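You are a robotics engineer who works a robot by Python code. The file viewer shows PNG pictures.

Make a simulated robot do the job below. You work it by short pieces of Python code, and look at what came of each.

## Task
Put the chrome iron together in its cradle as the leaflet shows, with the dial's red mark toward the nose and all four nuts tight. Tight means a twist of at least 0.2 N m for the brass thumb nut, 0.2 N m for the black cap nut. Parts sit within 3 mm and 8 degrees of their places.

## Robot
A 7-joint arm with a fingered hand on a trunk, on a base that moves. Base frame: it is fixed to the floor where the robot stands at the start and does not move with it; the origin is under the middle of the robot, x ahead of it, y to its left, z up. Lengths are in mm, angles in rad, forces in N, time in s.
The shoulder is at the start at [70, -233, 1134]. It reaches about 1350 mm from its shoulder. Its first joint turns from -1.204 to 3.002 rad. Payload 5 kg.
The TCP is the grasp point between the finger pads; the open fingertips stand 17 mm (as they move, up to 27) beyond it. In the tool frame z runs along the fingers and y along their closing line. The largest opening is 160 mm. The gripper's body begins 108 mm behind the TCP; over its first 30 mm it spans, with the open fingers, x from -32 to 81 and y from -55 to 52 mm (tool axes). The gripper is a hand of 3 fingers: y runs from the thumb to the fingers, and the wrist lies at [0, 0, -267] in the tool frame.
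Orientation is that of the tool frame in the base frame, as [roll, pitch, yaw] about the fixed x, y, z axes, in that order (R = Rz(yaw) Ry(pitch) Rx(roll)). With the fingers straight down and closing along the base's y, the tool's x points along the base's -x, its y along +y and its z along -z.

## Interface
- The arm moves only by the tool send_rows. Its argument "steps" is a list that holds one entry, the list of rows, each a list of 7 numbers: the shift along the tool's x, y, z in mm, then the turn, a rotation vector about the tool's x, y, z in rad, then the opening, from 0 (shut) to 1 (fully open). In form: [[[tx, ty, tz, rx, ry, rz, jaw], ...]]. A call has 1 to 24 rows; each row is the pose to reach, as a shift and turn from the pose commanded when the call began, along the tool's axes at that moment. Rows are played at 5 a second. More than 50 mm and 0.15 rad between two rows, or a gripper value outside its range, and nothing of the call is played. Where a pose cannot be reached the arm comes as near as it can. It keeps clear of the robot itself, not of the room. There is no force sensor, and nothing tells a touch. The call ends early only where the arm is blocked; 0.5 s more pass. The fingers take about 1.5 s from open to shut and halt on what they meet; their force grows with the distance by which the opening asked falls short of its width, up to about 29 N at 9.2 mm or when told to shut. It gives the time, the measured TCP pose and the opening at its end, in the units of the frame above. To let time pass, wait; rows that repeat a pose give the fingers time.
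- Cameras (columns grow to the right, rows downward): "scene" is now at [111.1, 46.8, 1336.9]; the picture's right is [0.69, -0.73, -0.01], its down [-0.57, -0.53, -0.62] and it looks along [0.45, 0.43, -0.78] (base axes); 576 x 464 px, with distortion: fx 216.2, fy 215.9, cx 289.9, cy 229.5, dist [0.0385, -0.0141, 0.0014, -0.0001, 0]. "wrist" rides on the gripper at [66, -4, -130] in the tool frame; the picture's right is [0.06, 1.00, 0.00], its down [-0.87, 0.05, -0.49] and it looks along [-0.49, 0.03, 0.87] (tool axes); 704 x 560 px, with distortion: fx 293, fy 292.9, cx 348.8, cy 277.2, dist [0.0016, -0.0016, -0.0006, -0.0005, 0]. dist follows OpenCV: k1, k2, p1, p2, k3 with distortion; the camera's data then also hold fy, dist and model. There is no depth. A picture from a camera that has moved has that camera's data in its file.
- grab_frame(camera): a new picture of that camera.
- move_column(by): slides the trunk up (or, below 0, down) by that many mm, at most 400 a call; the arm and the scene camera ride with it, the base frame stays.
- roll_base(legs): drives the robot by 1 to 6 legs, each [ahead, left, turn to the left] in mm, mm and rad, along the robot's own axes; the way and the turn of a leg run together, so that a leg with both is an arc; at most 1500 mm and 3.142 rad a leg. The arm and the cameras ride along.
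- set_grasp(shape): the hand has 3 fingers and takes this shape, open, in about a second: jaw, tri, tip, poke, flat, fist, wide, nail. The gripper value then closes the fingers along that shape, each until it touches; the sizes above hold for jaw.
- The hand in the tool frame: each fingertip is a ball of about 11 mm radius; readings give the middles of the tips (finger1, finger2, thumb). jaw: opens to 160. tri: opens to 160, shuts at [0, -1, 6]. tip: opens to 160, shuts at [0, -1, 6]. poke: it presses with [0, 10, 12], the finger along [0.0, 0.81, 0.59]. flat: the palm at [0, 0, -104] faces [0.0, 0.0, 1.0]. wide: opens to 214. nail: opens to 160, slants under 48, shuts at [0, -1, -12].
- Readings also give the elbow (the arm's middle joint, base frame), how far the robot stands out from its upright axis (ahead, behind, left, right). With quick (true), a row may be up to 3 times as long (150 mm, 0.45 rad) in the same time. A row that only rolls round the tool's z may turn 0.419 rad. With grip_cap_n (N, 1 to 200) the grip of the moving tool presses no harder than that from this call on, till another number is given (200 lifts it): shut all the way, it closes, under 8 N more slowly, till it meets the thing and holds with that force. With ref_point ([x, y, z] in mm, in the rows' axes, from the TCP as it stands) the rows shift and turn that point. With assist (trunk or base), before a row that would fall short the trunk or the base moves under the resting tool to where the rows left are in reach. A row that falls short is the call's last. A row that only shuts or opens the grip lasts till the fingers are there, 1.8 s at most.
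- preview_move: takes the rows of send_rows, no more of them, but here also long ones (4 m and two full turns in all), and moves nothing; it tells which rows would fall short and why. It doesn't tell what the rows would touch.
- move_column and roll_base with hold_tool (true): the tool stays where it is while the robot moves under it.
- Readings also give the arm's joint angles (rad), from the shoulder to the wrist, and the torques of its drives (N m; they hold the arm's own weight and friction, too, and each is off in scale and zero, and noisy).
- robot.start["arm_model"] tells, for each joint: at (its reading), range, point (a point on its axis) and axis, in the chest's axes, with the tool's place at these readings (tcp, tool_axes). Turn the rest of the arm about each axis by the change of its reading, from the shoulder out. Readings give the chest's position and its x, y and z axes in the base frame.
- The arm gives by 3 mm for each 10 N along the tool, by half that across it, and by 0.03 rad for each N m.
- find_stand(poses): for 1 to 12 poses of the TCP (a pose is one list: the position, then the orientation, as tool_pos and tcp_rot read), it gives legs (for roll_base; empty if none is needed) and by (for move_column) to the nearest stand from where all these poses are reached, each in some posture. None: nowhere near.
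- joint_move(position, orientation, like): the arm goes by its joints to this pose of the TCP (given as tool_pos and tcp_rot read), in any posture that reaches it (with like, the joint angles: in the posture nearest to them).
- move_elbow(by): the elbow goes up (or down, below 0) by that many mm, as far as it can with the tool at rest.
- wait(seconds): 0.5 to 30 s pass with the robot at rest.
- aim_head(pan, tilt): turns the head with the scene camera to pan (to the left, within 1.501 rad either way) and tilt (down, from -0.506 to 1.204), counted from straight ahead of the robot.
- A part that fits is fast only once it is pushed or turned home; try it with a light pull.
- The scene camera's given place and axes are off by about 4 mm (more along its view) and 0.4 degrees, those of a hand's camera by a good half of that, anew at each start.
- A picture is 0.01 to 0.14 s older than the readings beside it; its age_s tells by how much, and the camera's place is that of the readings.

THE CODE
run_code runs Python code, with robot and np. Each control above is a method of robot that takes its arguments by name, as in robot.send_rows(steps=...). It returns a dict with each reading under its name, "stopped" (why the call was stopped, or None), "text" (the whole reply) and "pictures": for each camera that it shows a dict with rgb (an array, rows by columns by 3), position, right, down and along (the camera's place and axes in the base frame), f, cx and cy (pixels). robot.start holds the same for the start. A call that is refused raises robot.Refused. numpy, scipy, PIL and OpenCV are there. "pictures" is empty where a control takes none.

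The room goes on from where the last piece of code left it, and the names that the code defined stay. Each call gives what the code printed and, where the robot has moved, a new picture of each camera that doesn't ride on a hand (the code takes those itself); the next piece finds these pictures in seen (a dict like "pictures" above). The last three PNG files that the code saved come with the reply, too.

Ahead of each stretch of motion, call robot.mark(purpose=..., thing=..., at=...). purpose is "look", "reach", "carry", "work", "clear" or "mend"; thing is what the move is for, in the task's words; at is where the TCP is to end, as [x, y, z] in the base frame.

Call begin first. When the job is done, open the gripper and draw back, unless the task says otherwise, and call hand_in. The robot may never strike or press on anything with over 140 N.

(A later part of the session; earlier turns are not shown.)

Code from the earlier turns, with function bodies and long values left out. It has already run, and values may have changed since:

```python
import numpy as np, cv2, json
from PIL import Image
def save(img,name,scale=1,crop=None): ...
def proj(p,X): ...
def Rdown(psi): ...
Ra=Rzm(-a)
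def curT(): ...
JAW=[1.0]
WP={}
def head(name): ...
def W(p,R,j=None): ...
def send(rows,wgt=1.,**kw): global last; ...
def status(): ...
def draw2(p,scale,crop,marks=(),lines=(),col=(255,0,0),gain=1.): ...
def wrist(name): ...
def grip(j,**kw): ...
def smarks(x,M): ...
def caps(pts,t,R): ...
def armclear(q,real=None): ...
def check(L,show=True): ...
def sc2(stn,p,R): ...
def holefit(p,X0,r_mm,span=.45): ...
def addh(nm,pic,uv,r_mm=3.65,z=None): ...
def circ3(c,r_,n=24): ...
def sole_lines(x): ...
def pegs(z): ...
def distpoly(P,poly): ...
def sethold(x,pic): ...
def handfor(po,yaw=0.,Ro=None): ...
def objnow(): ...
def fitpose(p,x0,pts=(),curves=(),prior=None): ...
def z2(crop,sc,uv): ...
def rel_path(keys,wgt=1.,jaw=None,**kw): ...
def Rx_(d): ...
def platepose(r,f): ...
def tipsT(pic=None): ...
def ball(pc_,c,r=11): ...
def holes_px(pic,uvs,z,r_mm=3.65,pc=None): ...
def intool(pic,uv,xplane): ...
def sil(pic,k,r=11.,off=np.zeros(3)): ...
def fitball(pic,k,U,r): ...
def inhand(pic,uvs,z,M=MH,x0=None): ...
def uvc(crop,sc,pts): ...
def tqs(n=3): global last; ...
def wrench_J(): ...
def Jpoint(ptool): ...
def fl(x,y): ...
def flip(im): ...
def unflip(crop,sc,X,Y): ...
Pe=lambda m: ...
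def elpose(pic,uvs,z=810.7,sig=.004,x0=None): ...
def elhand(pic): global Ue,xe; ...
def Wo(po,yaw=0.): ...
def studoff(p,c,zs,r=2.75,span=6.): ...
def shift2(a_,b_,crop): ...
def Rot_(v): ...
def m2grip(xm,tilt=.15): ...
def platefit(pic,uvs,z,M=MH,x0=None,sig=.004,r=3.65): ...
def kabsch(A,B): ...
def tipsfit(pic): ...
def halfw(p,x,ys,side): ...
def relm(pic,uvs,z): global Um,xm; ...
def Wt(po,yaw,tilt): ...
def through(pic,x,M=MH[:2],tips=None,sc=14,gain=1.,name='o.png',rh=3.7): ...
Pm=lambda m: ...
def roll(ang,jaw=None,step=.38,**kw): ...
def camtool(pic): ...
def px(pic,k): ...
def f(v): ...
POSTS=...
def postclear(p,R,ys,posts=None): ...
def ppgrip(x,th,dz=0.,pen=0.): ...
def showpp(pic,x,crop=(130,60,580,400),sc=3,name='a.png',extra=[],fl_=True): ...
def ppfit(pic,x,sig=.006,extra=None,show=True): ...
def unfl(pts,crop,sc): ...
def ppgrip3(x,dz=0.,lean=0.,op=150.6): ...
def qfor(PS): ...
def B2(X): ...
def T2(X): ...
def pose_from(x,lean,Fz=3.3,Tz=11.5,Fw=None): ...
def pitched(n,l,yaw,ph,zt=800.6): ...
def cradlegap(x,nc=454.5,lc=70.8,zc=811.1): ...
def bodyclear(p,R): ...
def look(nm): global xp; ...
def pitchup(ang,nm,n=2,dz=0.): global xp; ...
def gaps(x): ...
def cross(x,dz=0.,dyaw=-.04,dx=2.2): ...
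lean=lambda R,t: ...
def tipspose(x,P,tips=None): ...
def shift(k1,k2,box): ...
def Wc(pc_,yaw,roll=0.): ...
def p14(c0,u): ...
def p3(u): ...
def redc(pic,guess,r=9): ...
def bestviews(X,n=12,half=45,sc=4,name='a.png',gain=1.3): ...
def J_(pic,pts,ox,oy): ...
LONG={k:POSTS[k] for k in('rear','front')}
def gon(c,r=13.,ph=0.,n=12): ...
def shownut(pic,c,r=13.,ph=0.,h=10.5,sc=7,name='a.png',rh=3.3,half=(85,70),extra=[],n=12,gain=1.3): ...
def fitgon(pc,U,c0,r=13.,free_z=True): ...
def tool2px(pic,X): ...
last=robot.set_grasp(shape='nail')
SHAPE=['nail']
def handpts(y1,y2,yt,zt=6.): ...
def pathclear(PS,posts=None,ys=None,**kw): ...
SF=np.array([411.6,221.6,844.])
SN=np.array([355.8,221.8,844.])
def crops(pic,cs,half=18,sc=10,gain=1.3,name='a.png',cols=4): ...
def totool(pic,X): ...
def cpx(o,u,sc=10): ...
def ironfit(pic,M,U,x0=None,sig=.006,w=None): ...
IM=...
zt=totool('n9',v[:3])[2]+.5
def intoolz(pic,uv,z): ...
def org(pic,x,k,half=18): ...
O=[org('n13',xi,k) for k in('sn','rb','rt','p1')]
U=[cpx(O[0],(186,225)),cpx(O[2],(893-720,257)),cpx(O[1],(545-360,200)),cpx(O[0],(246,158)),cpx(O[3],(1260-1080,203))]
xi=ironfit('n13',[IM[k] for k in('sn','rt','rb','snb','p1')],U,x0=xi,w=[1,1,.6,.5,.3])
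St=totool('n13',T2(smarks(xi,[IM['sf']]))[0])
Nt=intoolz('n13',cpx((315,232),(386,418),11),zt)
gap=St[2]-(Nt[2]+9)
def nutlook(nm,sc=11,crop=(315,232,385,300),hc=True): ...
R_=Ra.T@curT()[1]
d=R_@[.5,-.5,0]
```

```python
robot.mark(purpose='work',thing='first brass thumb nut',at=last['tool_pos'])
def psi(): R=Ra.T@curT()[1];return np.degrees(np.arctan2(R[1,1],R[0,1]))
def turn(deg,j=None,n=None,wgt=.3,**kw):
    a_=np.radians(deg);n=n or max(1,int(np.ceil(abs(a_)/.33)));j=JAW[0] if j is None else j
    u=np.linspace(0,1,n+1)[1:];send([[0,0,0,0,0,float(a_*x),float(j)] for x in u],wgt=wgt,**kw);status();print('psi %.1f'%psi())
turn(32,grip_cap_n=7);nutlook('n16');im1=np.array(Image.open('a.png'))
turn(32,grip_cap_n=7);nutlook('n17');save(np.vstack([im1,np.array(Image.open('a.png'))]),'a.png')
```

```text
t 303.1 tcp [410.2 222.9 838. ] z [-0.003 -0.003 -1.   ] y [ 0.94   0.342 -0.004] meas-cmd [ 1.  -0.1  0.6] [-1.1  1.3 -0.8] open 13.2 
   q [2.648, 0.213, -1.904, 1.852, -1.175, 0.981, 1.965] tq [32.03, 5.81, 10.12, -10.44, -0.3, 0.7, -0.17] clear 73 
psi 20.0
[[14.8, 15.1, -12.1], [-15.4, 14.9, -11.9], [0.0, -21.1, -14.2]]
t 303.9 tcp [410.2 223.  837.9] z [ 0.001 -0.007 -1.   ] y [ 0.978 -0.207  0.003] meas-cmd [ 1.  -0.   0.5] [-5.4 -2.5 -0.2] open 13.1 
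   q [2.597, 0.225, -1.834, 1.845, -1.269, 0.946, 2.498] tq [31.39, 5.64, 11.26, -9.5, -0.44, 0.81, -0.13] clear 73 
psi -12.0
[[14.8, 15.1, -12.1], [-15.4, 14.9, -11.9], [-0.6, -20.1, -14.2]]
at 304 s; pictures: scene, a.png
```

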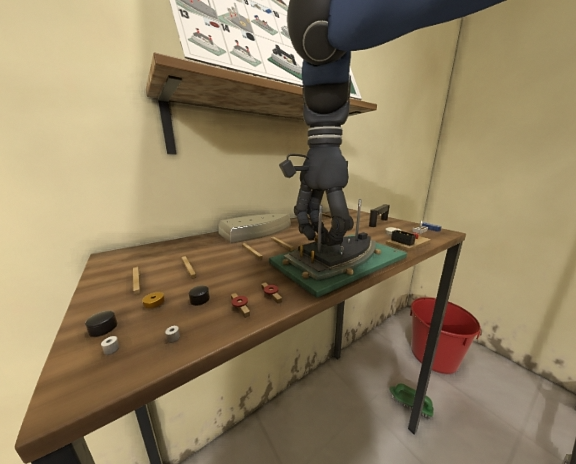

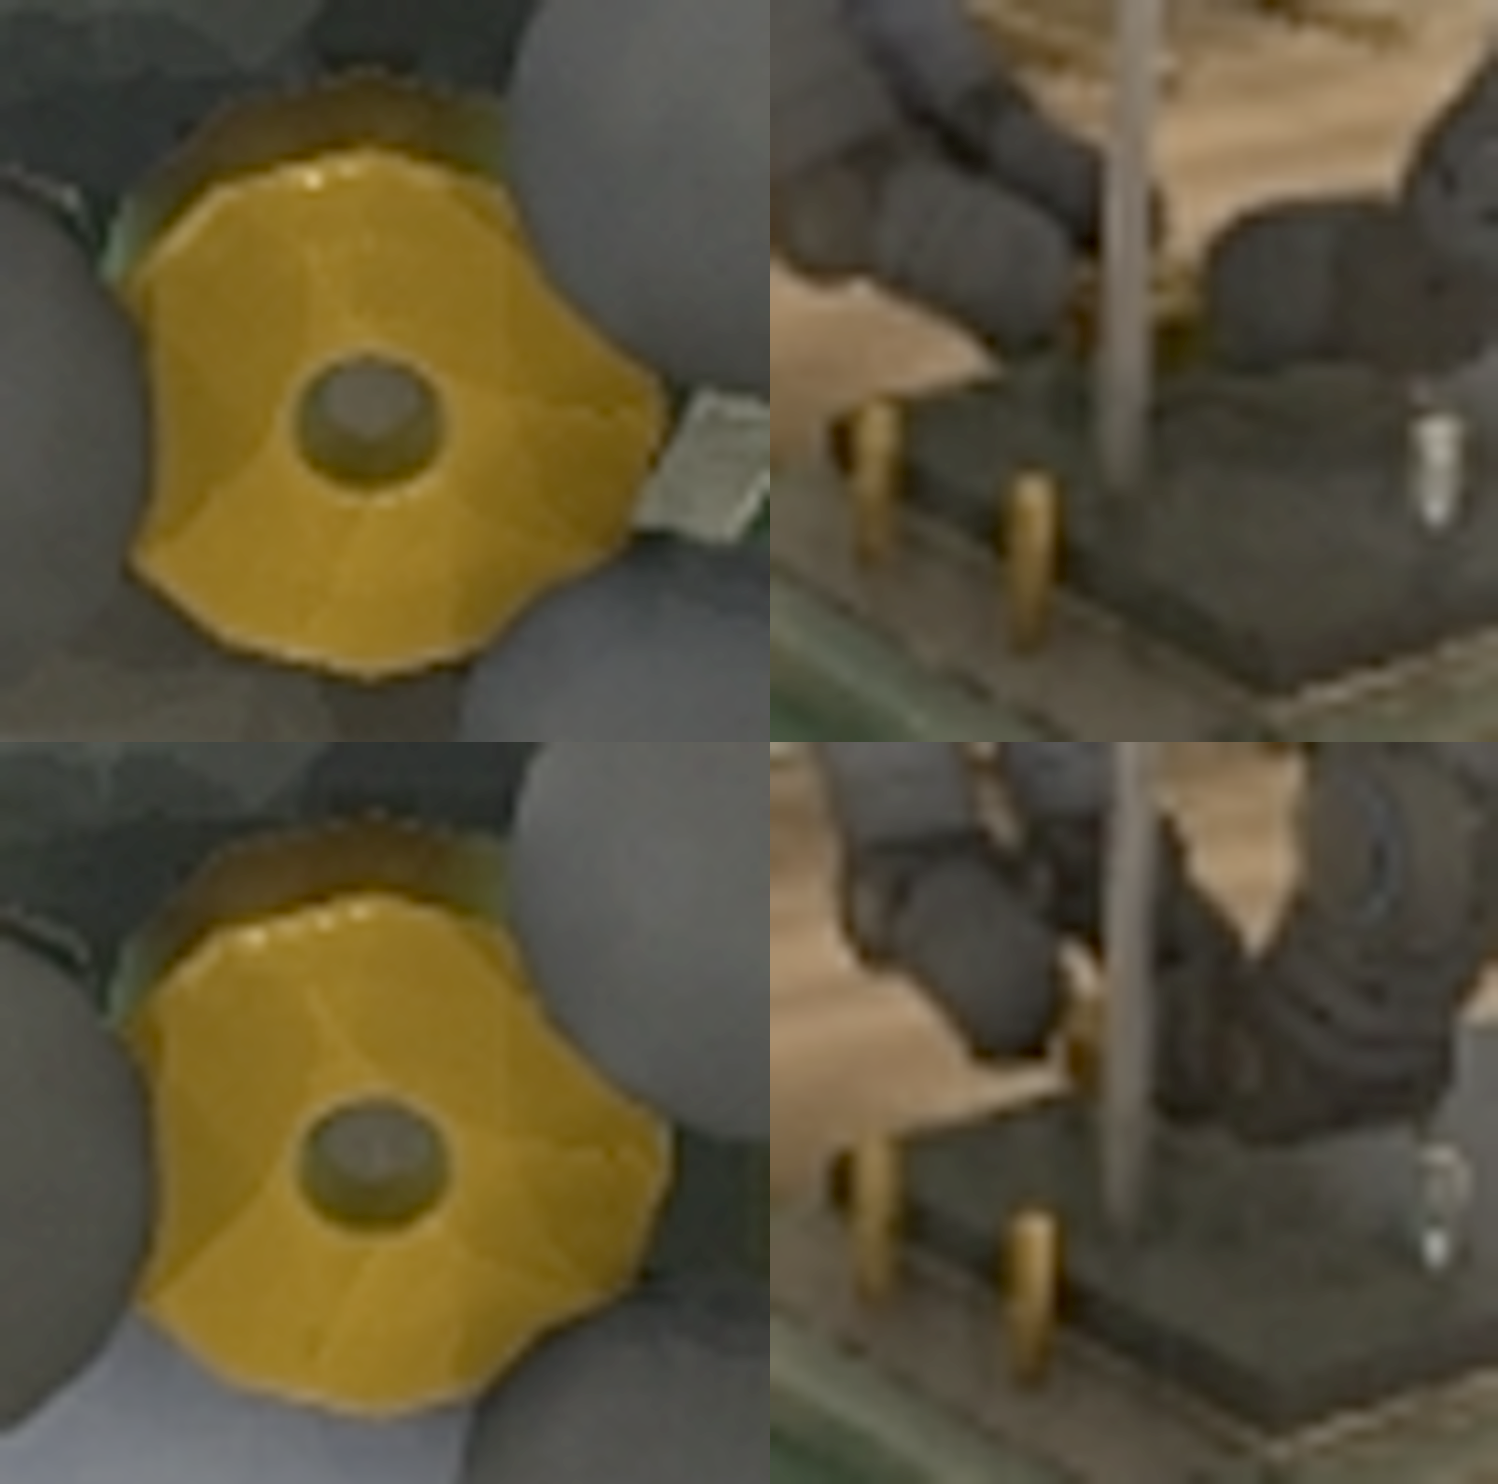

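```python
def stroke(deg=64,jo=.15,cap=8,dz=0.,dxy=(0,0),pic=None):
    a_=np.radians(deg);o=[dxy[0],dxy[1],dz]
    rows=[[0,0,0,0,0,0,jo]]+[[0,0,0,0,0,-a_*u,jo] for u in(.3,.67,1)]
    send([list(map(float,r)) for r in rows],wgt=.5,grip_cap_n=200)
    if pic: wrist(pic)
    rows=([o+[0,0,0,jo]] if np.abs(o).max()>0 else [])+[o+[0,0,0,0.]]+[o+[0,0,a_*u,0.] for u in(.33,.7,1)]
    send([list(map(float,r)) for r in rows],wgt=.3,grip_cap_n=cap);status();print('psi %.1f'%psi(),last['fingertips'])
stroke(pic='n18');wrist('n19');stroke(pic='n20');wrist('n21')
save(np.vstack([np.hstack([draw2(WP[k],10,(315,232,385,300),gain=1.5) for k in kk]) for kk in(('n18','n19'),('n20','n21'))]),'a.png')
```

```text
t 308.2 tcp [409.1 224.8 838. ] z [ 0.001 -0.005 -1.   ] y [ 0.978 -0.209  0.002] meas-cmd [-0.1  1.7  0.8] [-3.8 -1.8 -2.3] open 14.1 
   q [2.601, 0.227, -1.841, 1.848, -1.257, 0.949, 2.505] tq [33.58, 8.32, 9.19, -11.77, -1.52, -0.35, -0.04] clear 75 
psi -12.1 [[14.5, 15.9, -12.0], [-15.4, 16.6, -11.3], [-0.5, -20.9, -14.6]]
t 311.9 tcp [410.7 224.3 838.3] z [ 0.002 -0.    -1.   ] y [ 0.978 -0.21   0.002] meas-cmd [1.6 1.2 1.2] [ 0.9 -2.3 -3.6] open 12.9 
   q [2.594, 0.229, -1.833, 1.847, -1.265, 0.946, 2.505] tq [34.35, 7.99, 10.19, -12.66, -1.54, -0.35, 0.01] clear 73 
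psi -12.1 [[14.7, 13.7, -11.0], [-14.8, 16.9, -10.7], [0.5, -20.8, -14.3]]
at 312 s; pictures: scene, a.png
```

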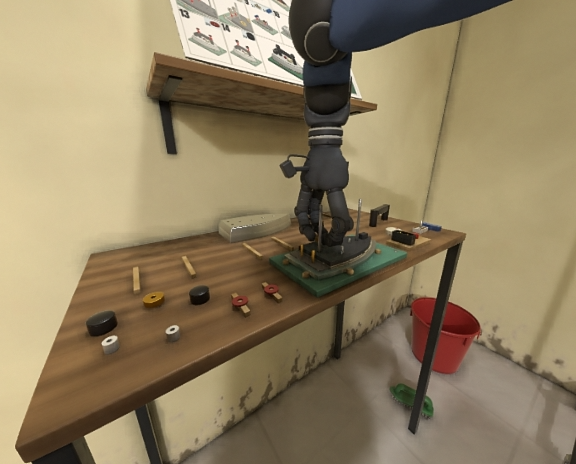

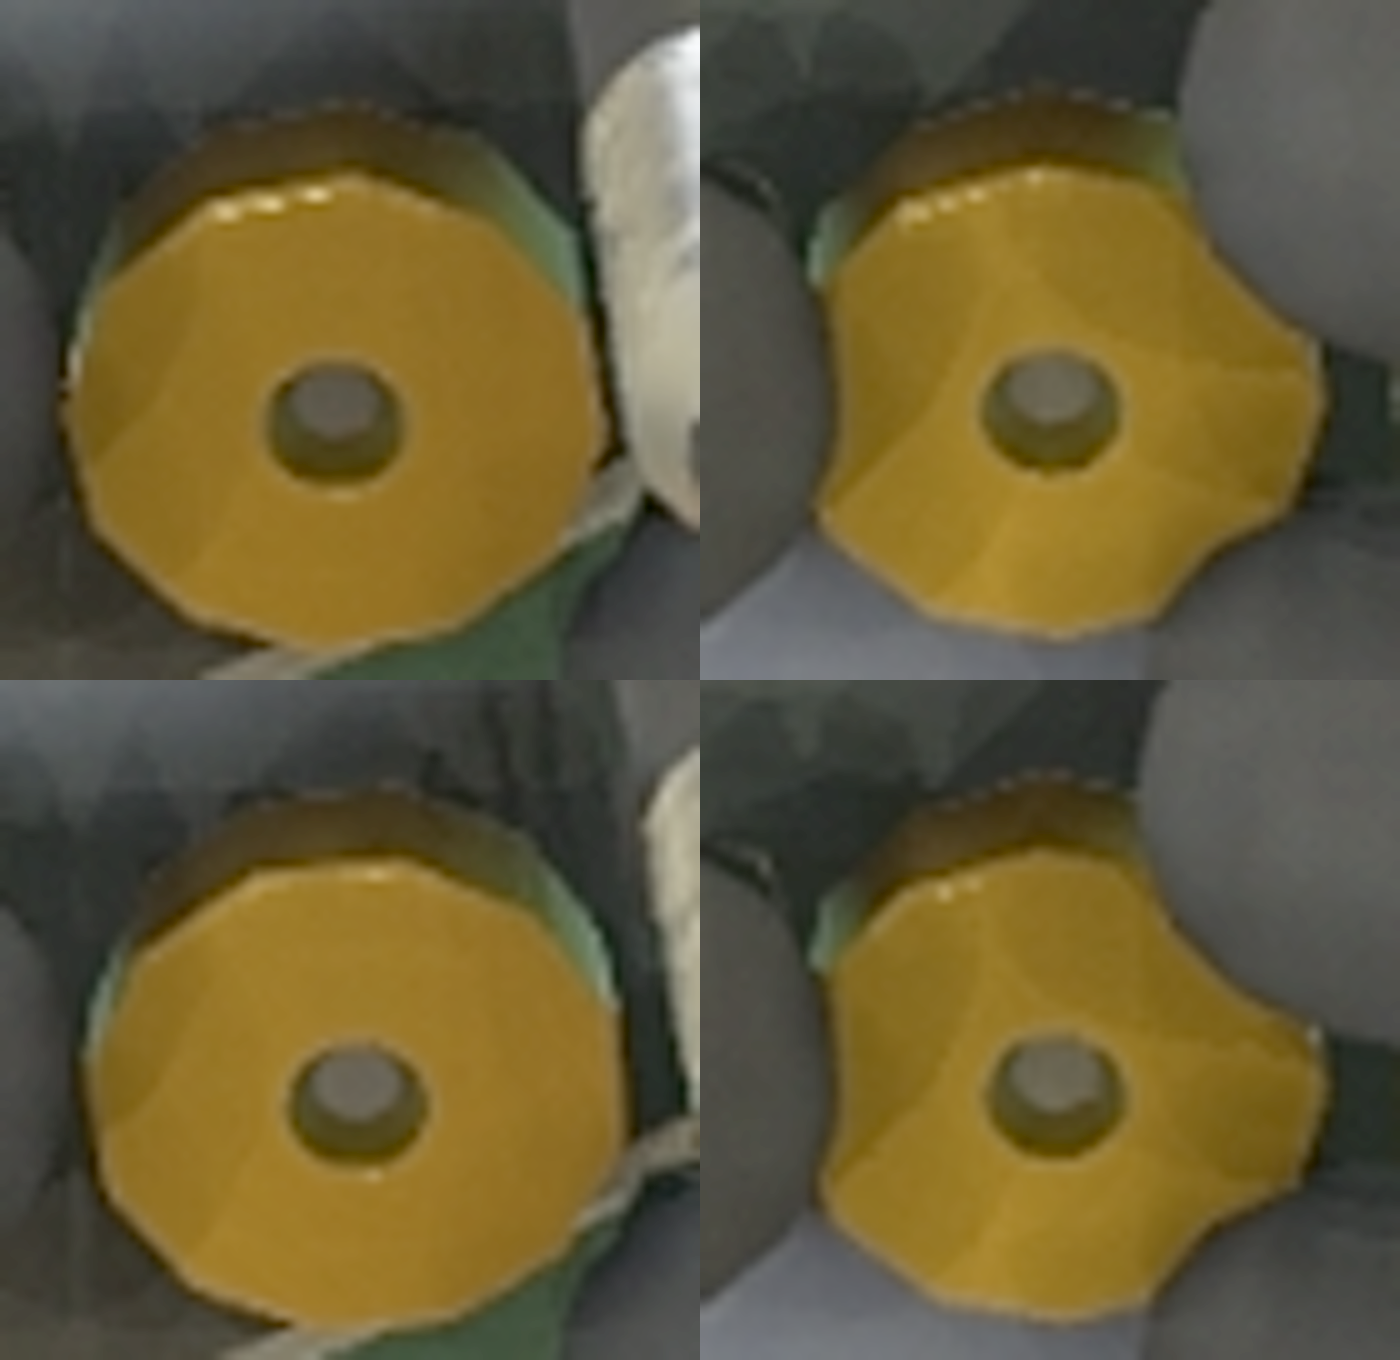

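```python
from scipy.ndimage import map_coordinates
def tipdepth(pic,guess=(350,272)):
    im=WP[pic]['rgb'].astype(float);g=np.array(guess,float)
    for it in range(3):
        u=np.round(g).astype(int);s_=im[u[1]-10:u[1]+11,u[0]-10:u[0]+11];y=(s_[...,0]-s_[...,2])/(s_[...,0]+s_[...,2]+1)*s_[...,0];ref=np.median(np.r_[y[0],y[-1],y[:,0],y[:,-1]]);w=np.clip((ref*.72-y)/(ref*.25),0,1);yy,xx=np.mgrid[-10:11,-10:11];w*=np.hypot(xx,yy)<9;g=u+[(w*xx).sum()/w.sum(),(w*yy).sum()/w.sum()]
    b=s_[...,2]/(s_[...,0]+1);wb=np.clip((b-.5)/.25,0,1)*(np.hypot(xx-(g-u)[0],yy-(g-u)[1])<7);t=u+[(wb*xx).sum()/wb.sum(),(wb*yy).sum()/wb.sum()]
    return g,t-g
for k in('n15','n16','n17','n18','n19','n20','n21'):g,t=tipdepth(k);print(k,g.round(1),t.round(2))
def stroke(deg=64,jo=.15,cap=8,dz=0.,press=0.,pic=None,centre=True,zt_=-11.):
    a_=np.radians(deg)
    rows=[[0,0,0,0,0,0,jo]]+[[0,0,dz*u,0,0,-a_*u,jo] for u in(.3,.67,1)]
    send([list(map(float,r)) for r in rows],wgt=.5,grip_cap_n=200)
    wrist(pic);g,t=tipdepth(pic);c_=intoolz(pic,g,zt_);o=np.r_[np.clip(c_[:2]-[.2,.9],-2,2),0]*centre;print(pic,'hole',g.round(1),'tip',t.round(2),'shift',o.round(1))
    rows=[list(o)+[0,0,0,0.]]+[list(o+[0,0,press])+[0,0,a_*u,0.] for u in((.33,.7,1) if not press else np.linspace(0,1,9)[1:])]
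    send([list(map(float,r)) for r in rows],wgt=.3,grip_cap_n=cap);status();print('psi %.1f'%psi(),last['fingertips'])
stroke(pic='n22');stroke(pic='n23');wrist('n24');print(tipdepth('n24'))
save(np.hstack([draw2(WP[k],7,(315,232,385,305),gain=1.5) for k in('n22','n23','n24')]),'a.png')
```

```text
n15 [347.9 268.6] [-0.63 -1.57]
n16 [348.  269.3] [-0.24 -1.52]
n17 [348.5 269.3] [ 0.15 -1.4 ]
n18 [348.  273.4] [-0.12 -1.49]
n19 [349.7 272.1] [ 0.1  -1.42]
n20 [350.2 273.5] [-0.08 -1.38]
n21 [350.1 272.4] [-0.17 -1.18]
n22 hole [347.4 273.5] tip [ 0.05 -1.38] shift [-1.6 -0.7  0. ]
t 315.5 tcp [409.6 221.3 837.4] z [-0.     0.001 -1.   ] y [ 0.978 -0.209 -0.001] meas-cmd [-0.3 -0.2  0.2] [ 2.7 -0.3 -2.4] open 13.0 
   q [2.59, 0.229, -1.836, 1.845, -1.267, 0.946, 2.499] tq [35.6, 7.76, 13.04, -13.51, -0.06, -0.86, -0.08] clear 74 
psi -12.1 [[15.2, 16.0, -12.2], [-15.8, 15.2, -12.1], [0.0, -19.9, -13.1]]
n23 hole [349.6 271.3] tip [ 0.11 -1.29] shift [-0.4  0.2  0. ]
t 319.6 tcp [409.5 222.  837.8] z [ 0.001 -0.    -1.   ] y [ 0.978 -0.209  0.001] meas-cmd [-0.7  0.6  0.5] [ 1.3 -1.6 -1.9] open 13.0 
   q [2.592, 0.227, -1.836, 1.843, -1.265, 0.948, 2.499] tq [32.05, 7.24, 12.37, -12.4, -0.36, -0.03, -0.26] clear 74 
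psi -12.1 [[15.4, 16.5, -12.3], [-15.2, 15.4, -11.9], [0.4, -20.1, -13.9]]
(array([348.491, 269.258]), array([-0.063, -1.373]))
at 320 s; pictures: scene, a.png
```

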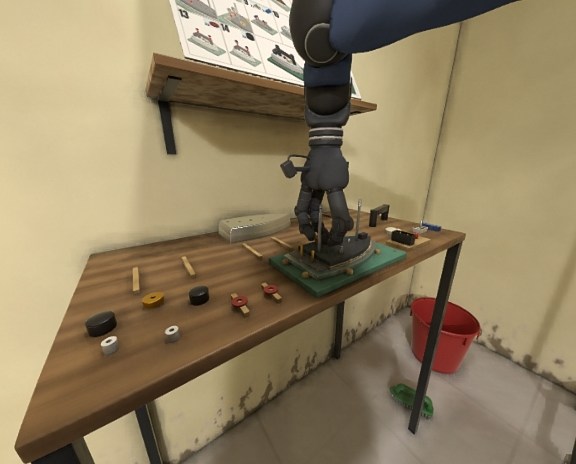

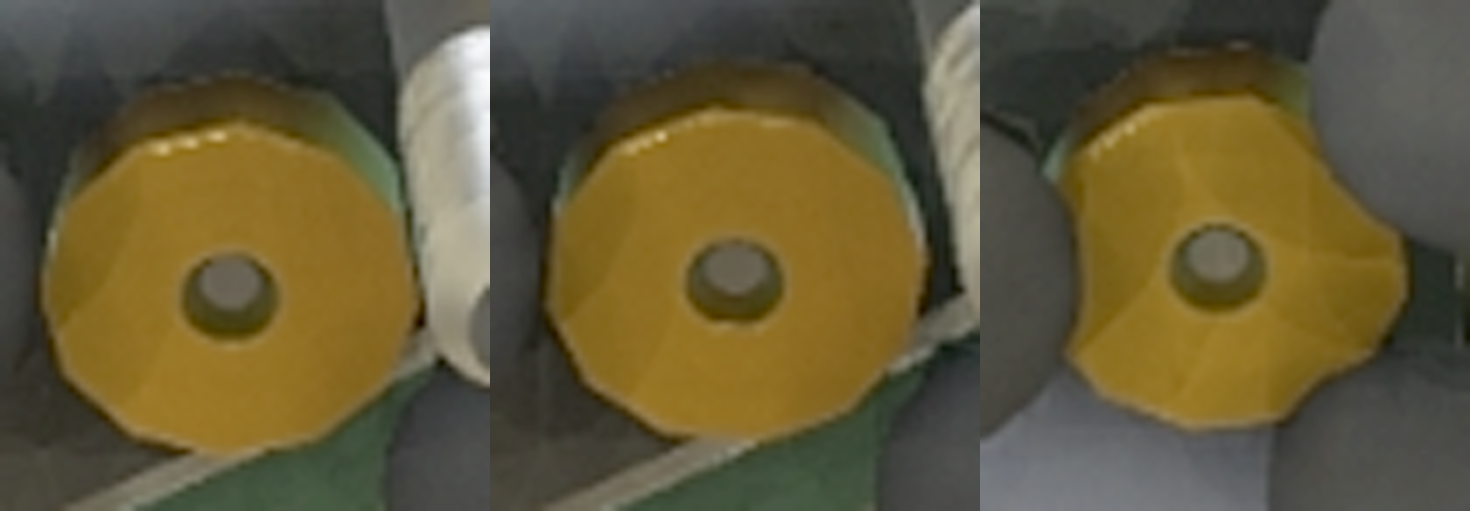

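```python
def phase(pic,g=None,zt_=None):
    """corner phase of the nut's top face in table angles (deg mod 30), from the visible outline"""
    p=camtool(pic);g=tipdepth(pic)[0] if g is None else g;c_=intoolz(pic,g,-10.5 if zt_ is None else zt_);P=WP[pic];C=T2(P['tp']+P['tR']@c_);Rt=Ra.T@P['tR'];ps=np.arctan2(Rt[1,1],Rt[0,1])
    im=P['rgb'].astype(float);Y=(im[...,0]-im[...,2])*(im[...,0]+im[...,1])/255.;out=[]
    for t in np.radians(np.r_[np.arange(75,140,2.),np.arange(225,285,2.)])+ps:
        rr=np.arange(11.,14.6,.05);uv=proj(p,B2(np.c_[C[0]+rr*np.cos(t),C[1]+rr*np.sin(t),np.full(len(rr),C[2])]));v_=map_coordinates(Y,[uv[:,1],uv[:,0]],order=3)
        g_=-np.gradient(v_);i=g_.argmax();out.append((t,rr[i]))
    t,r=np.array(out).T;A=np.c_[np.ones(len(t)),np.cos(t),np.sin(t),np.cos(2*t),np.sin(2*t),np.cos(12*t),np.sin(12*t)];co=np.linalg.lstsq(A,r,rcond=None)[0]
    return round(np.degrees(np.arctan2(co[6],co[5]))/12%30,1),round(np.hypot(co[5],co[6]),2),round(np.degrees(ps),1)
for k in('n13','n15','n16','n17','n18','n19','n20','n21','n22','n23','n24'):print(k,phase(k))
a_=np.radians(64)
send([[0,0,0,0,0,0,.15]]+[[0,0,0,0,0,-a_*u,.15] for u in(.3,.67,1)],wgt=.5,grip_cap_n=200);wrist('n25');print(phase('n25'))
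grip(0,grip_cap_n=8);wrist('n26');print(phase('n26'))
turn(15,grip_cap_n=8);wrist('n27');print(phase('n27'))
save(np.hstack([draw2(WP[k],7,(315,232,385,305),gain=1.5) for k in('n25','n26','n27')]),'a.png')
```

```text
code242:6: RuntimeWarning: invalid value encountered in scalar divide
  b=s_[...,2]/(s_[...,0]+1);wb=np.clip((b-.5)/.25,0,1)*(np.hypot(xx-(g-u)[0],yy-(g-u)[1])<7);t=u+[(wb*xx).sum()/wb.sum(),(wb*yy).sum()/wb.sum()]
n13 (np.float64(20.2), np.float64(0.11), np.float64(52.1))
n15 (np.float64(24.7), np.float64(0.22), np.float64(52.1))
n16 (np.float64(23.4), np.float64(0.15), np.float64(20.0))
n17 (np.float64(22.1), np.float64(0.15), np.float64(-12.0))
n18 (np.float64(22.3), np.float64(0.21), np.float64(52.3))
n19 (np.float64(24.8), np.float64(0.2), np.float64(-12.1))
n20 (np.float64(18.3), np.float64(0.14), np.float64(52.4))
n21 (np.float64(24.0), np.float64(0.17), np.float64(-12.1))
n22 (np.float64(23.2), np.float64(0.19), np.float64(52.0))
n23 (np.float64(3.3), np.float64(0.2), np.float64(52.1))
n24 (np.float64(13.5), np.float64(0.16), np.float64(-12.1))
(np.float64(12.0), np.float64(0.17), np.float64(52.0))
opening 15.3 tips [[15.6, 17.1, -12.3], [-14.5, 17.2, -12.3], [-0.8, -20.9, -13.4]]
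(np.float64(12.8), np.float64(0.14), np.float64(52.0))
t 323.9 tcp [408.9 221.3 838.3] z [-0.003 -0.005 -1.   ] y [ 0.8    0.6   -0.006] meas-cmd [-1.2 -0.2  1.2] [-3.3  1.8 -3. ] open 14.5 
   q [2.663, 0.209, -1.927, 1.855, -1.147, 0.986, 1.679] tq [31.23, 7.8, 10.68, -12.71, 0.18, -0.41, -0.18] clear 74 
psi 36.9
(np.float64(8.2), np.float64(0.39), np.float64(36.9))
at 324 s; pictures: scene, a.png
```

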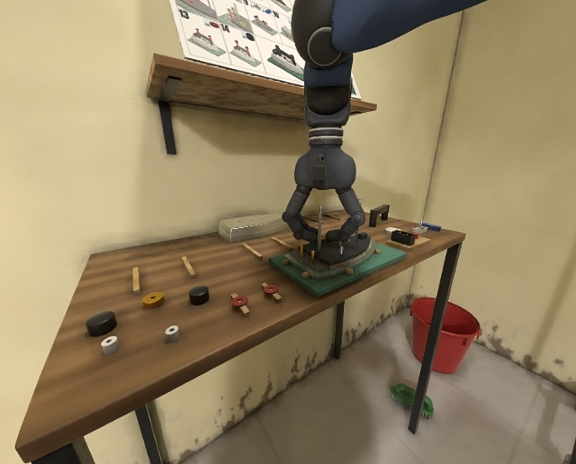

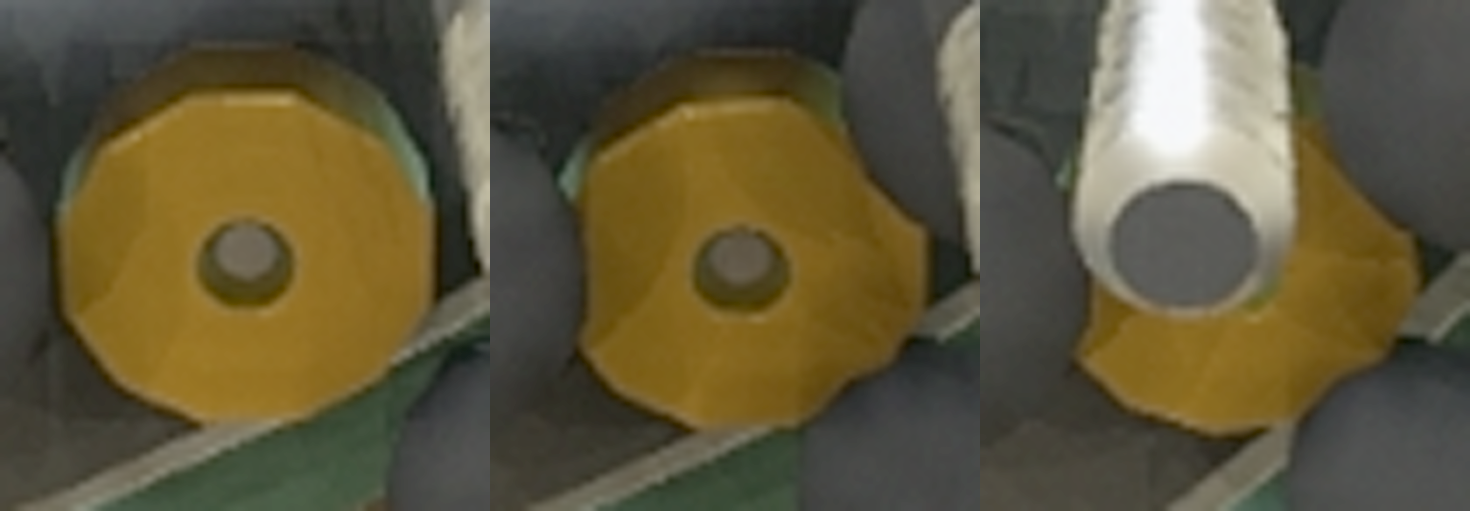

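```python
save(np.vstack([draw2(WP[k],18,(318,262,388,300),gain=1.5) for k in('n26','n27')]),'a.png')
h=head('h');u=np.round(proj(h,curT()[0])).astype(int);save(h['rgb'],'b.png',16,(u[0]-35,u[1]-25,u[0]+35,u[1]+25))
```

```text
at 324 s; pictures: a.png, b.png
```

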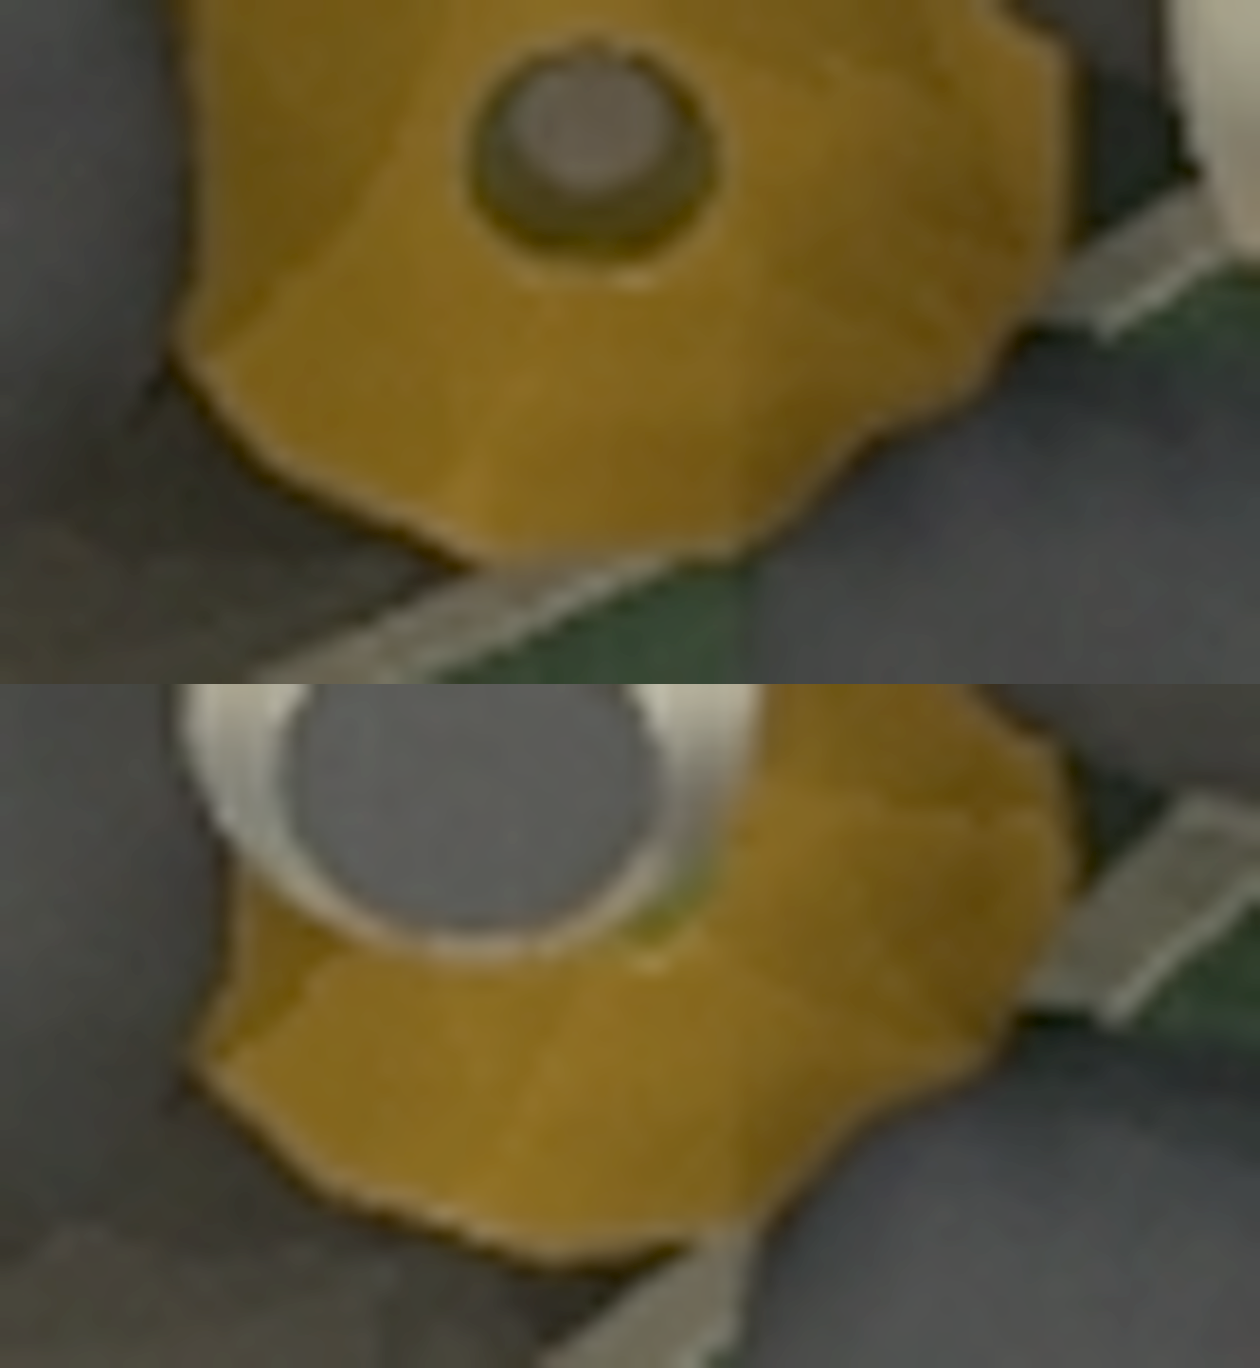

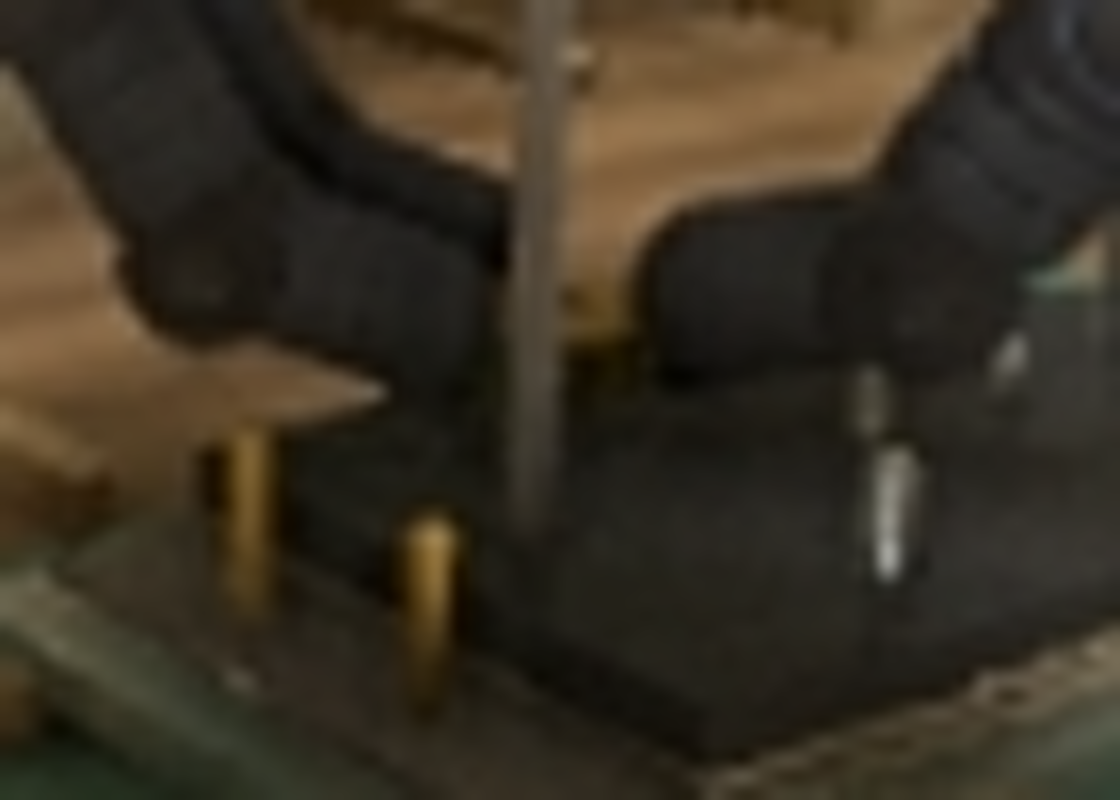

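```python
for nm,dg,cap in(('n28',16,8),('n29',10,8),('n30',11,20),('n31',11,20)):
    turn(dg,grip_cap_n=cap);wrist(nm);print(nm,phase(nm),tipdepth(nm)[1].round(2),last['fingertips'])
save(np.vstack([np.hstack([draw2(WP[k],10,(315,232,385,300),gain=1.5) for k in kk]) for kk in(('n28','n29'),('n30','n31'))]),'a.png')
```

```text
t 324.5 tcp [408.9 221.5 838.1] z [-0.001 -0.    -1.   ] y [ 0.933  0.36  -0.001] meas-cmd [-1.3  0.   0.9] [ 1.3 -1.   1.5] open 14.6 
   q [2.637, 0.218, -1.894, 1.852, -1.19, 0.972, 1.944] tq [32.98, 6.89, 9.91, -13.29, -0.21, -0.9, -0.11] clear 74 
psi 21.1
n28 (np.float64(20.6), np.float64(0.13), np.float64(21.1)) [-0.2  -1.21] [[15.4, 15.8, -12.7], [-14.8, 16.3, -12.1], [-0.2, -20.2, -13.8]]
t 325.1 tcp [408.9 221.6 837.9] z [-0.    -0.001 -1.   ] y [ 0.982  0.19  -0.001] meas-cmd [-1.3  0.2  0.7] [ 0.3 -1.5 -0.7] open 14.8 
   q [2.625, 0.222, -1.881, 1.852, -1.206, 0.965, 2.115] tq [32.2, 7.92, 9.95, -12.02, -0.16, -0.91, -0.15] clear 74 
psi 11.0
n29 (np.float64(11.3), np.float64(0.15), np.float64(11.0)) [-0.1  -1.35] [[15.4, 15.8, -12.7], [-14.8, 16.3, -12.1], [-0.2, -20.2, -13.8]]
t 325.7 tcp [409.  221.8 838.5] z [ 0.001 -0.002 -1.   ] y [ 1.    -0.002  0.001] meas-cmd [-1.2  0.4  1.3] [-0.4 -2.8 -2. ] open 13.0 
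   q [2.606, 0.225, -1.854, 1.847, -1.246, 0.955, 2.295] tq [33.88, 6.39, 10.8, -11.89, -0.21, -0.54, -0.05] clear 74 
psi -0.1
n30 (np.float64(1.4), np.float64(0.16), np.float64(-0.1)) [ 0.06 -1.18] [[15.4, 15.8, -12.7], [-14.8, 16.3, -12.1], [0.5, -19.3, -14.2]]
t 326.3 tcp [409.3 221.5 839.7] z [-0.002  0.    -1.   ] y [ 0.981 -0.196 -0.002] meas-cmd [-1.   0.   2.5] [ 2.4 -0.3 -4.8] open 12.6 
   q [2.594, 0.227, -1.838, 1.845, -1.264, 0.948, 2.484] tq [33.54, 6.89, 10.39, -11.94, -0.54, -0.77, -0.06] clear 73 
psi -11.3
n31 (np.float64(20.2), np.float64(0.18), np.float64(-11.3)) [ 0.06 -1.22] [[15.4, 15.8, -12.7], [-14.8, 16.3, -12.1], [0.5, -19.3, -14.2]]
at 326 s; pictures: scene, a.png
```

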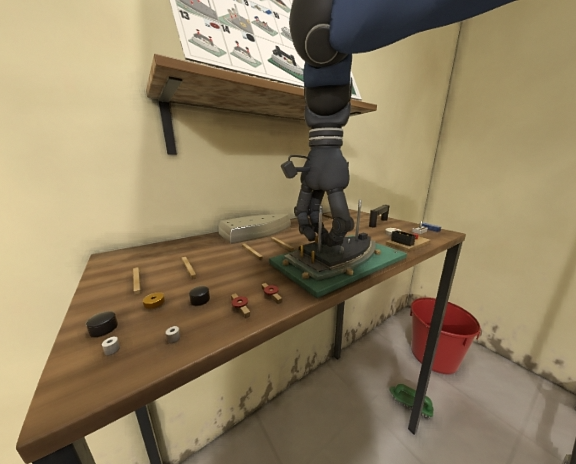

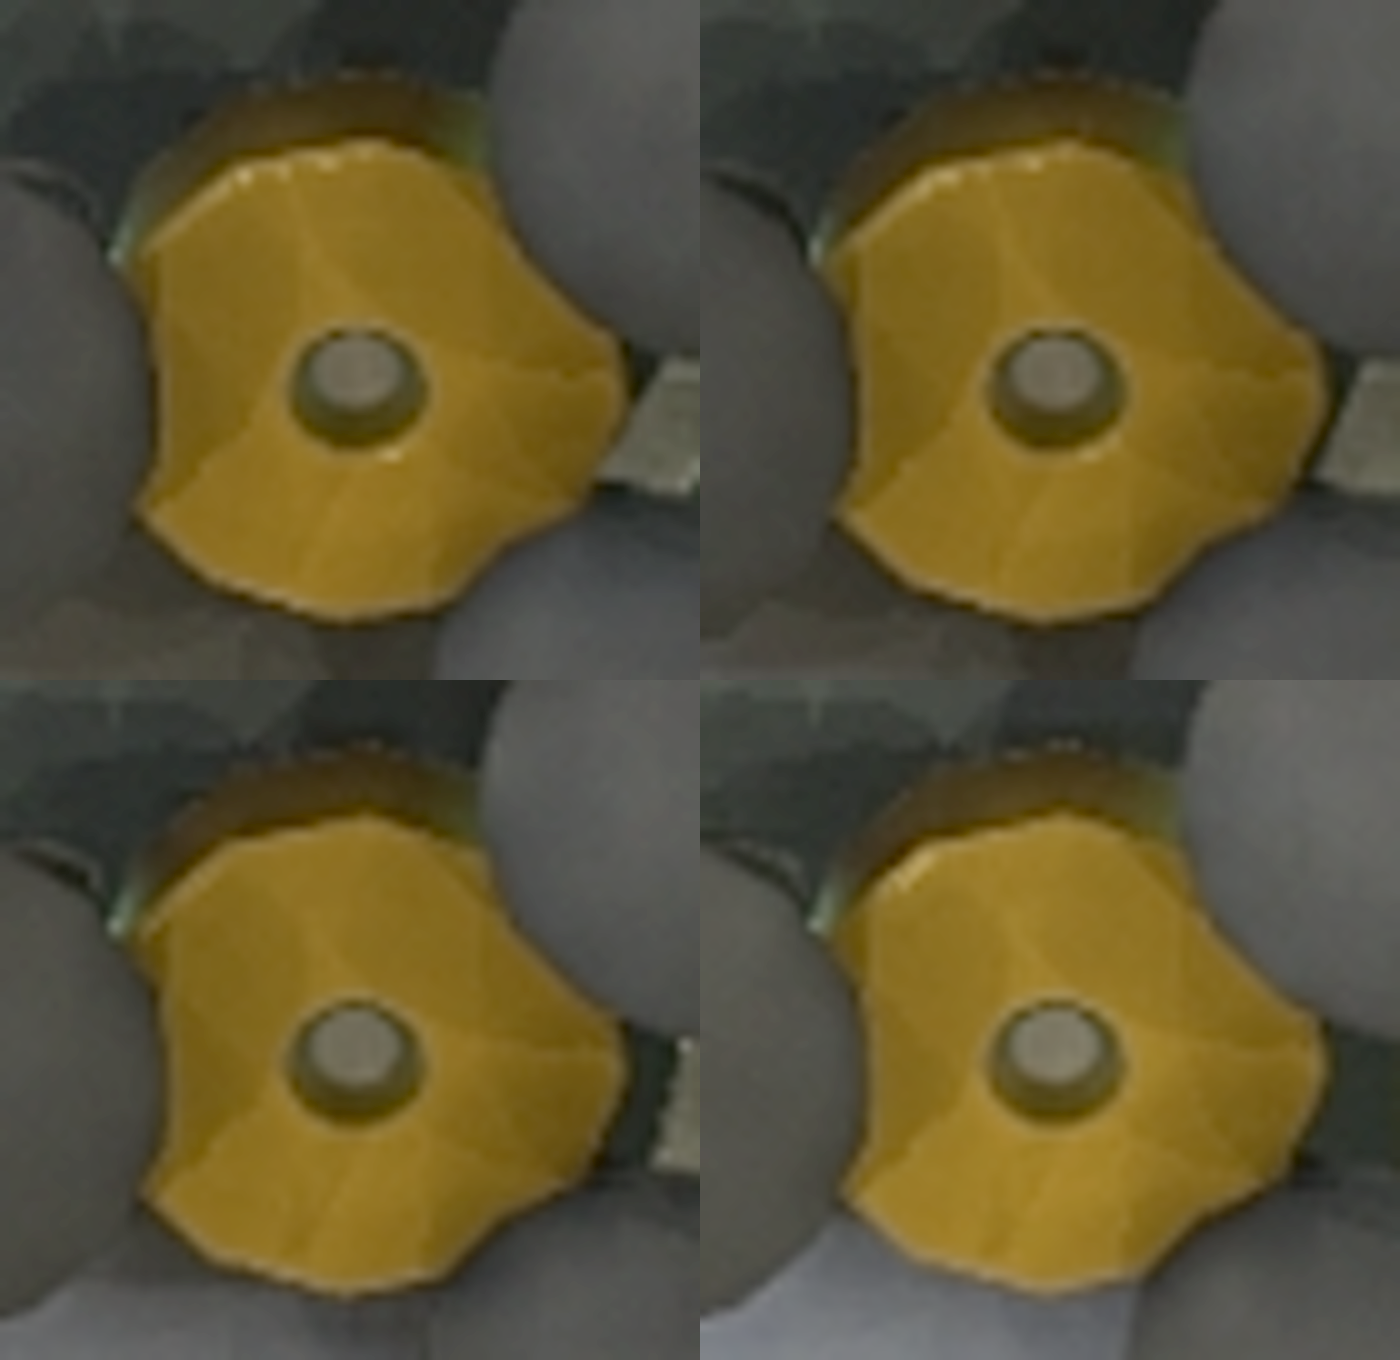

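```python
TB=np.array([0,-92.,4.6])
def thumbpose(C,psi_,ln):
    R=Rdown(np.radians(psi_));R=Rot_(R[:,0]*ln)@R
    return np.array(C,float)-R@TB,R
g,t=tipdepth('n31');P=WP['n31'];NF=T2(P['tp']+P['tR']@intoolz('n31',g,-9.));print(NF)
dNF=NF[:2]-SF[:2]
for ps_ in(-12,-20,-28):
  for ln in(.15,.2,-.2):
    o={};cl=1e9
    for th in np.radians(np.arange(0,360,20)):
        p_,R_=thumbpose([SF[0]+22.3*np.cos(th),SF[1]+22.3*np.sin(th),844.8],ps_,ln)
        for k,v_ in postclear(p_,R_,(91,91,92),{k:POSTS[k] for k in('rear','front','snear','tfar','pin1')}).items():o[k]=min(o.get(k,(1e9,)),v_)
    p_,R_=thumbpose([SF[0]+22.3,SF[1],844.8],ps_,ln);q=qfor([W(p_,R_)])[-1];print(ps_,ln,R_[:,2].round(2),o,round(armclear(q)[0]),q.round(2))
```

```text
[410.609 221.136 848.698]
-12 0.15 [-0.15  0.03 -0.99] {'rear': (4.9, 36), 'front': (43.4, 40), 'snear': (18.5, 36), 'tfar': (22.9, 36), 'pin1': (3.0, 36)} -46 [ 2.59 -0.1  -2.09  1.44 -1.36  1.18  2.15]
-12 0.2 [-0.19  0.04 -0.98] {'rear': (4.9, 36), 'front': (43.6, 39), 'snear': (18.4, 36), 'tfar': (22.8, 36), 'pin1': (3.0, 36)} -47 [ 2.6  -0.15 -2.15  1.4  -1.39  1.25  2.08]
-12 -0.2 [ 0.19 -0.04 -0.98] {'rear': (3.9, 41), 'front': (40.3, 47), 'snear': (19.0, 36), 'tfar': (22.9, 37), 'pin1': (3.3, 36)} 11 [ 2.55  0.16 -1.84  1.68 -1.18  0.8   2.51]
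-20 0.15 [-0.14  0.05 -0.99] {'rear': (4.9, 36), 'front': (42.0, 41), 'snear': (18.5, 36), 'tfar': (22.8, 36), 'pin1': (3.0, 36)} -46 [ 2.57 -0.08 -2.08  1.43 -1.39  1.17  2.26]
-20 0.2 [-0.19  0.07 -0.98] {'rear': (4.8, 36), 'front': (42.1, 41), 'snear': (18.4, 36), 'tfar': (22.8, 36), 'pin1': (3.0, 36)} -47 [ 2.58 -0.13 -2.14  1.4  -1.42  1.24  2.18]
-20 -0.2 [ 0.19 -0.07 -0.98] {'rear': (4.1, 41), 'front': (38.9, 47), 'snear': (19.0, 36), 'tfar': (22.9, 37), 'pin1': (3.2, 36)} 13 [ 2.56  0.16 -1.84  1.68 -1.21  0.78  2.61]
-28 0.15 [-0.13  0.07 -0.99] {'rear': (4.9, 36), 'front': (40.0, 44), 'snear': (18.5, 36), 'tfar': (22.8, 36), 'pin1': (3.1, 36)} -45 [ 2.55 -0.05 -2.07  1.43 -1.41  1.15  2.38]
-28 0.2 [-0.18  0.09 -0.98] {'rear': (4.8, 36), 'front': (40.2, 43), 'snear': (18.5, 36), 'tfar': (22.8, 36), 'pin1': (3.0, 36)} -47 [ 2.56 -0.09 -2.13  1.4  -1.44  1.23  2.3 ]
-28 -0.2 [ 0.18 -0.09 -0.98] {'rear': (4.2, 41), 'front': (37.4, 47), 'snear': (18.9, 36), 'tfar': (23.0, 37), 'pin1': (3.2, 36)} 14 [ 2.56  0.16 -1.85  1.67 -1.24  0.77  2.72]
at 326 s; pictures: none, as the robot has not moved
```

```python
import inspect
names=['T2','B2','W','Rdown','Rt_','Rl','lean','posTF','tipspose','thumbpose','go','plan','check','pathclear','postclear','bodyclear','qfor','armclear','feas','evalpose','rel','rel_path','send','grip','turn','psi','stroke','wait','status','curT','cmd','reset_cmd','legto','curstand','tipsT','wrist','head','camtool','cam','proj','onz','ray','tri','ortho','draw2','save','flip','unfl','crops','cpx','org','ironfit','totool','intoolz','tool2px','intool','holefit','pnp','gon','shownut','fitgon','nutlook','tipdepth','phase','bestviews','sethold','handfor','Wo','Wc','objnow','through','smarks','circ3']
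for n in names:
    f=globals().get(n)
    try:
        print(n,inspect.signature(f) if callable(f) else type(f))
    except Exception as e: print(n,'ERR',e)
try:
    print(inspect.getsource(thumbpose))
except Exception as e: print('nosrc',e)
status()
```

```text
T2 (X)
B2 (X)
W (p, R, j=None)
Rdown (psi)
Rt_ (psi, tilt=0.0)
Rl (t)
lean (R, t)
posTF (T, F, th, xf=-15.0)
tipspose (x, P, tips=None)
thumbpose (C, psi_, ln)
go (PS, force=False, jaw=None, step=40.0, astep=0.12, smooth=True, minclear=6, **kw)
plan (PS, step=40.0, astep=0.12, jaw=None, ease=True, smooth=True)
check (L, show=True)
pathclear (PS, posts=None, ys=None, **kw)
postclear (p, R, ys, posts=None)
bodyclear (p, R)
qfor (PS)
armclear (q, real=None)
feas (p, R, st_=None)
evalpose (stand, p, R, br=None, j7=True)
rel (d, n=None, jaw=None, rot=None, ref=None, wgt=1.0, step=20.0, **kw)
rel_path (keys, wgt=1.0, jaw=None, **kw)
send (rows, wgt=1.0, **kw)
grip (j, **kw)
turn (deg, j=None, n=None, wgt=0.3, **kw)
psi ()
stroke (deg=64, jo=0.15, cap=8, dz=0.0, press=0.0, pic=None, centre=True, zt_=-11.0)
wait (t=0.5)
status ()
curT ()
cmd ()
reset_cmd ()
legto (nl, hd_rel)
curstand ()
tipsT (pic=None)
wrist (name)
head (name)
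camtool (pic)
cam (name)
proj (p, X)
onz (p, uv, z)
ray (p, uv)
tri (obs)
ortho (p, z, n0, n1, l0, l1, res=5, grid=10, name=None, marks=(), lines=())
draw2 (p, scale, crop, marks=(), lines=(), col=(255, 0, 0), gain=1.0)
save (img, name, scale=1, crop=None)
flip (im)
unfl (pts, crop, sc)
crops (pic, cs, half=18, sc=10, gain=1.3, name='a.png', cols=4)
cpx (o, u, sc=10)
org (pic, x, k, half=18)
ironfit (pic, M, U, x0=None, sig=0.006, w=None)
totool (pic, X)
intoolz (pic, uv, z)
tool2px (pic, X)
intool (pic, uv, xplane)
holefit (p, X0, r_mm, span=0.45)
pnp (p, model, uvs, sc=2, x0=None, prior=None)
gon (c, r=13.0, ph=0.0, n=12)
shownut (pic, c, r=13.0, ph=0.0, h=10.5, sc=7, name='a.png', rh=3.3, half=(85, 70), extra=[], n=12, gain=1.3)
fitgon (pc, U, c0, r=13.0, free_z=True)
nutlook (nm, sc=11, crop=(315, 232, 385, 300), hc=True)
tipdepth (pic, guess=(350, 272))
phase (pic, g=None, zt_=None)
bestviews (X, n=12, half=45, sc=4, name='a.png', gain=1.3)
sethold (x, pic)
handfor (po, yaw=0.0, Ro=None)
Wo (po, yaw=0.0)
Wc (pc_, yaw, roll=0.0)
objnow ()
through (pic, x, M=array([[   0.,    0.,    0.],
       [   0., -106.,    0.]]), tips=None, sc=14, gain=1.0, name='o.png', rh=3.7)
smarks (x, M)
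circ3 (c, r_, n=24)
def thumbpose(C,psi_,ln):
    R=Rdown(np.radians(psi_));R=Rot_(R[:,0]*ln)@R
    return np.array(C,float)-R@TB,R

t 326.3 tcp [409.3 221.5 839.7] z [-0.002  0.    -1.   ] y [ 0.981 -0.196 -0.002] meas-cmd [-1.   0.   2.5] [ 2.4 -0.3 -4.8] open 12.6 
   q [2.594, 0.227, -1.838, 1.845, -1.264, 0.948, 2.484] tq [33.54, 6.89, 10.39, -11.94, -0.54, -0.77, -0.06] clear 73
at 326 s; pictures: none, as the robot has not moved
```

```python
print(TB,POSTS,LONG,NF,SF,SN,JAW,SHAPE)
w=wrist('n32');h=head('h32')
save(w['rgb'],'a.png',1.5)
save(h['rgb'],'b.png',2)
```

```text
[  0.  -92.    4.6] {'rear': (383.1, 252.2, 921.3, 3), 'front': (382.9, 146, 921.3, 3), 'sfar': (411.6, 221.6, 844, 3), 'snear': (355.8, 221.8, 844, 3), 'tfar': (400, 279.5, 845.5, 2), 'tnear': (368.5, 279.5, 845.5, 2), 'hpost1': (504, -73, 853, 12), 'hpost2': (525, -170, 853, 12), 'pin1': (383, 195, 840.5, 2.2), 'pin2': (383, 169, 840.5, 2.2)} {'rear': (383.1, 252.2, 921.3, 3), 'front': (382.9, 146, 921.3, 3)} [410.609 221.136 848.698] [411.6 221.6 844. ] [355.8 221.8 844. ] [0.0] ['nail']
at 326 s; pictures: a.png, b.png
```

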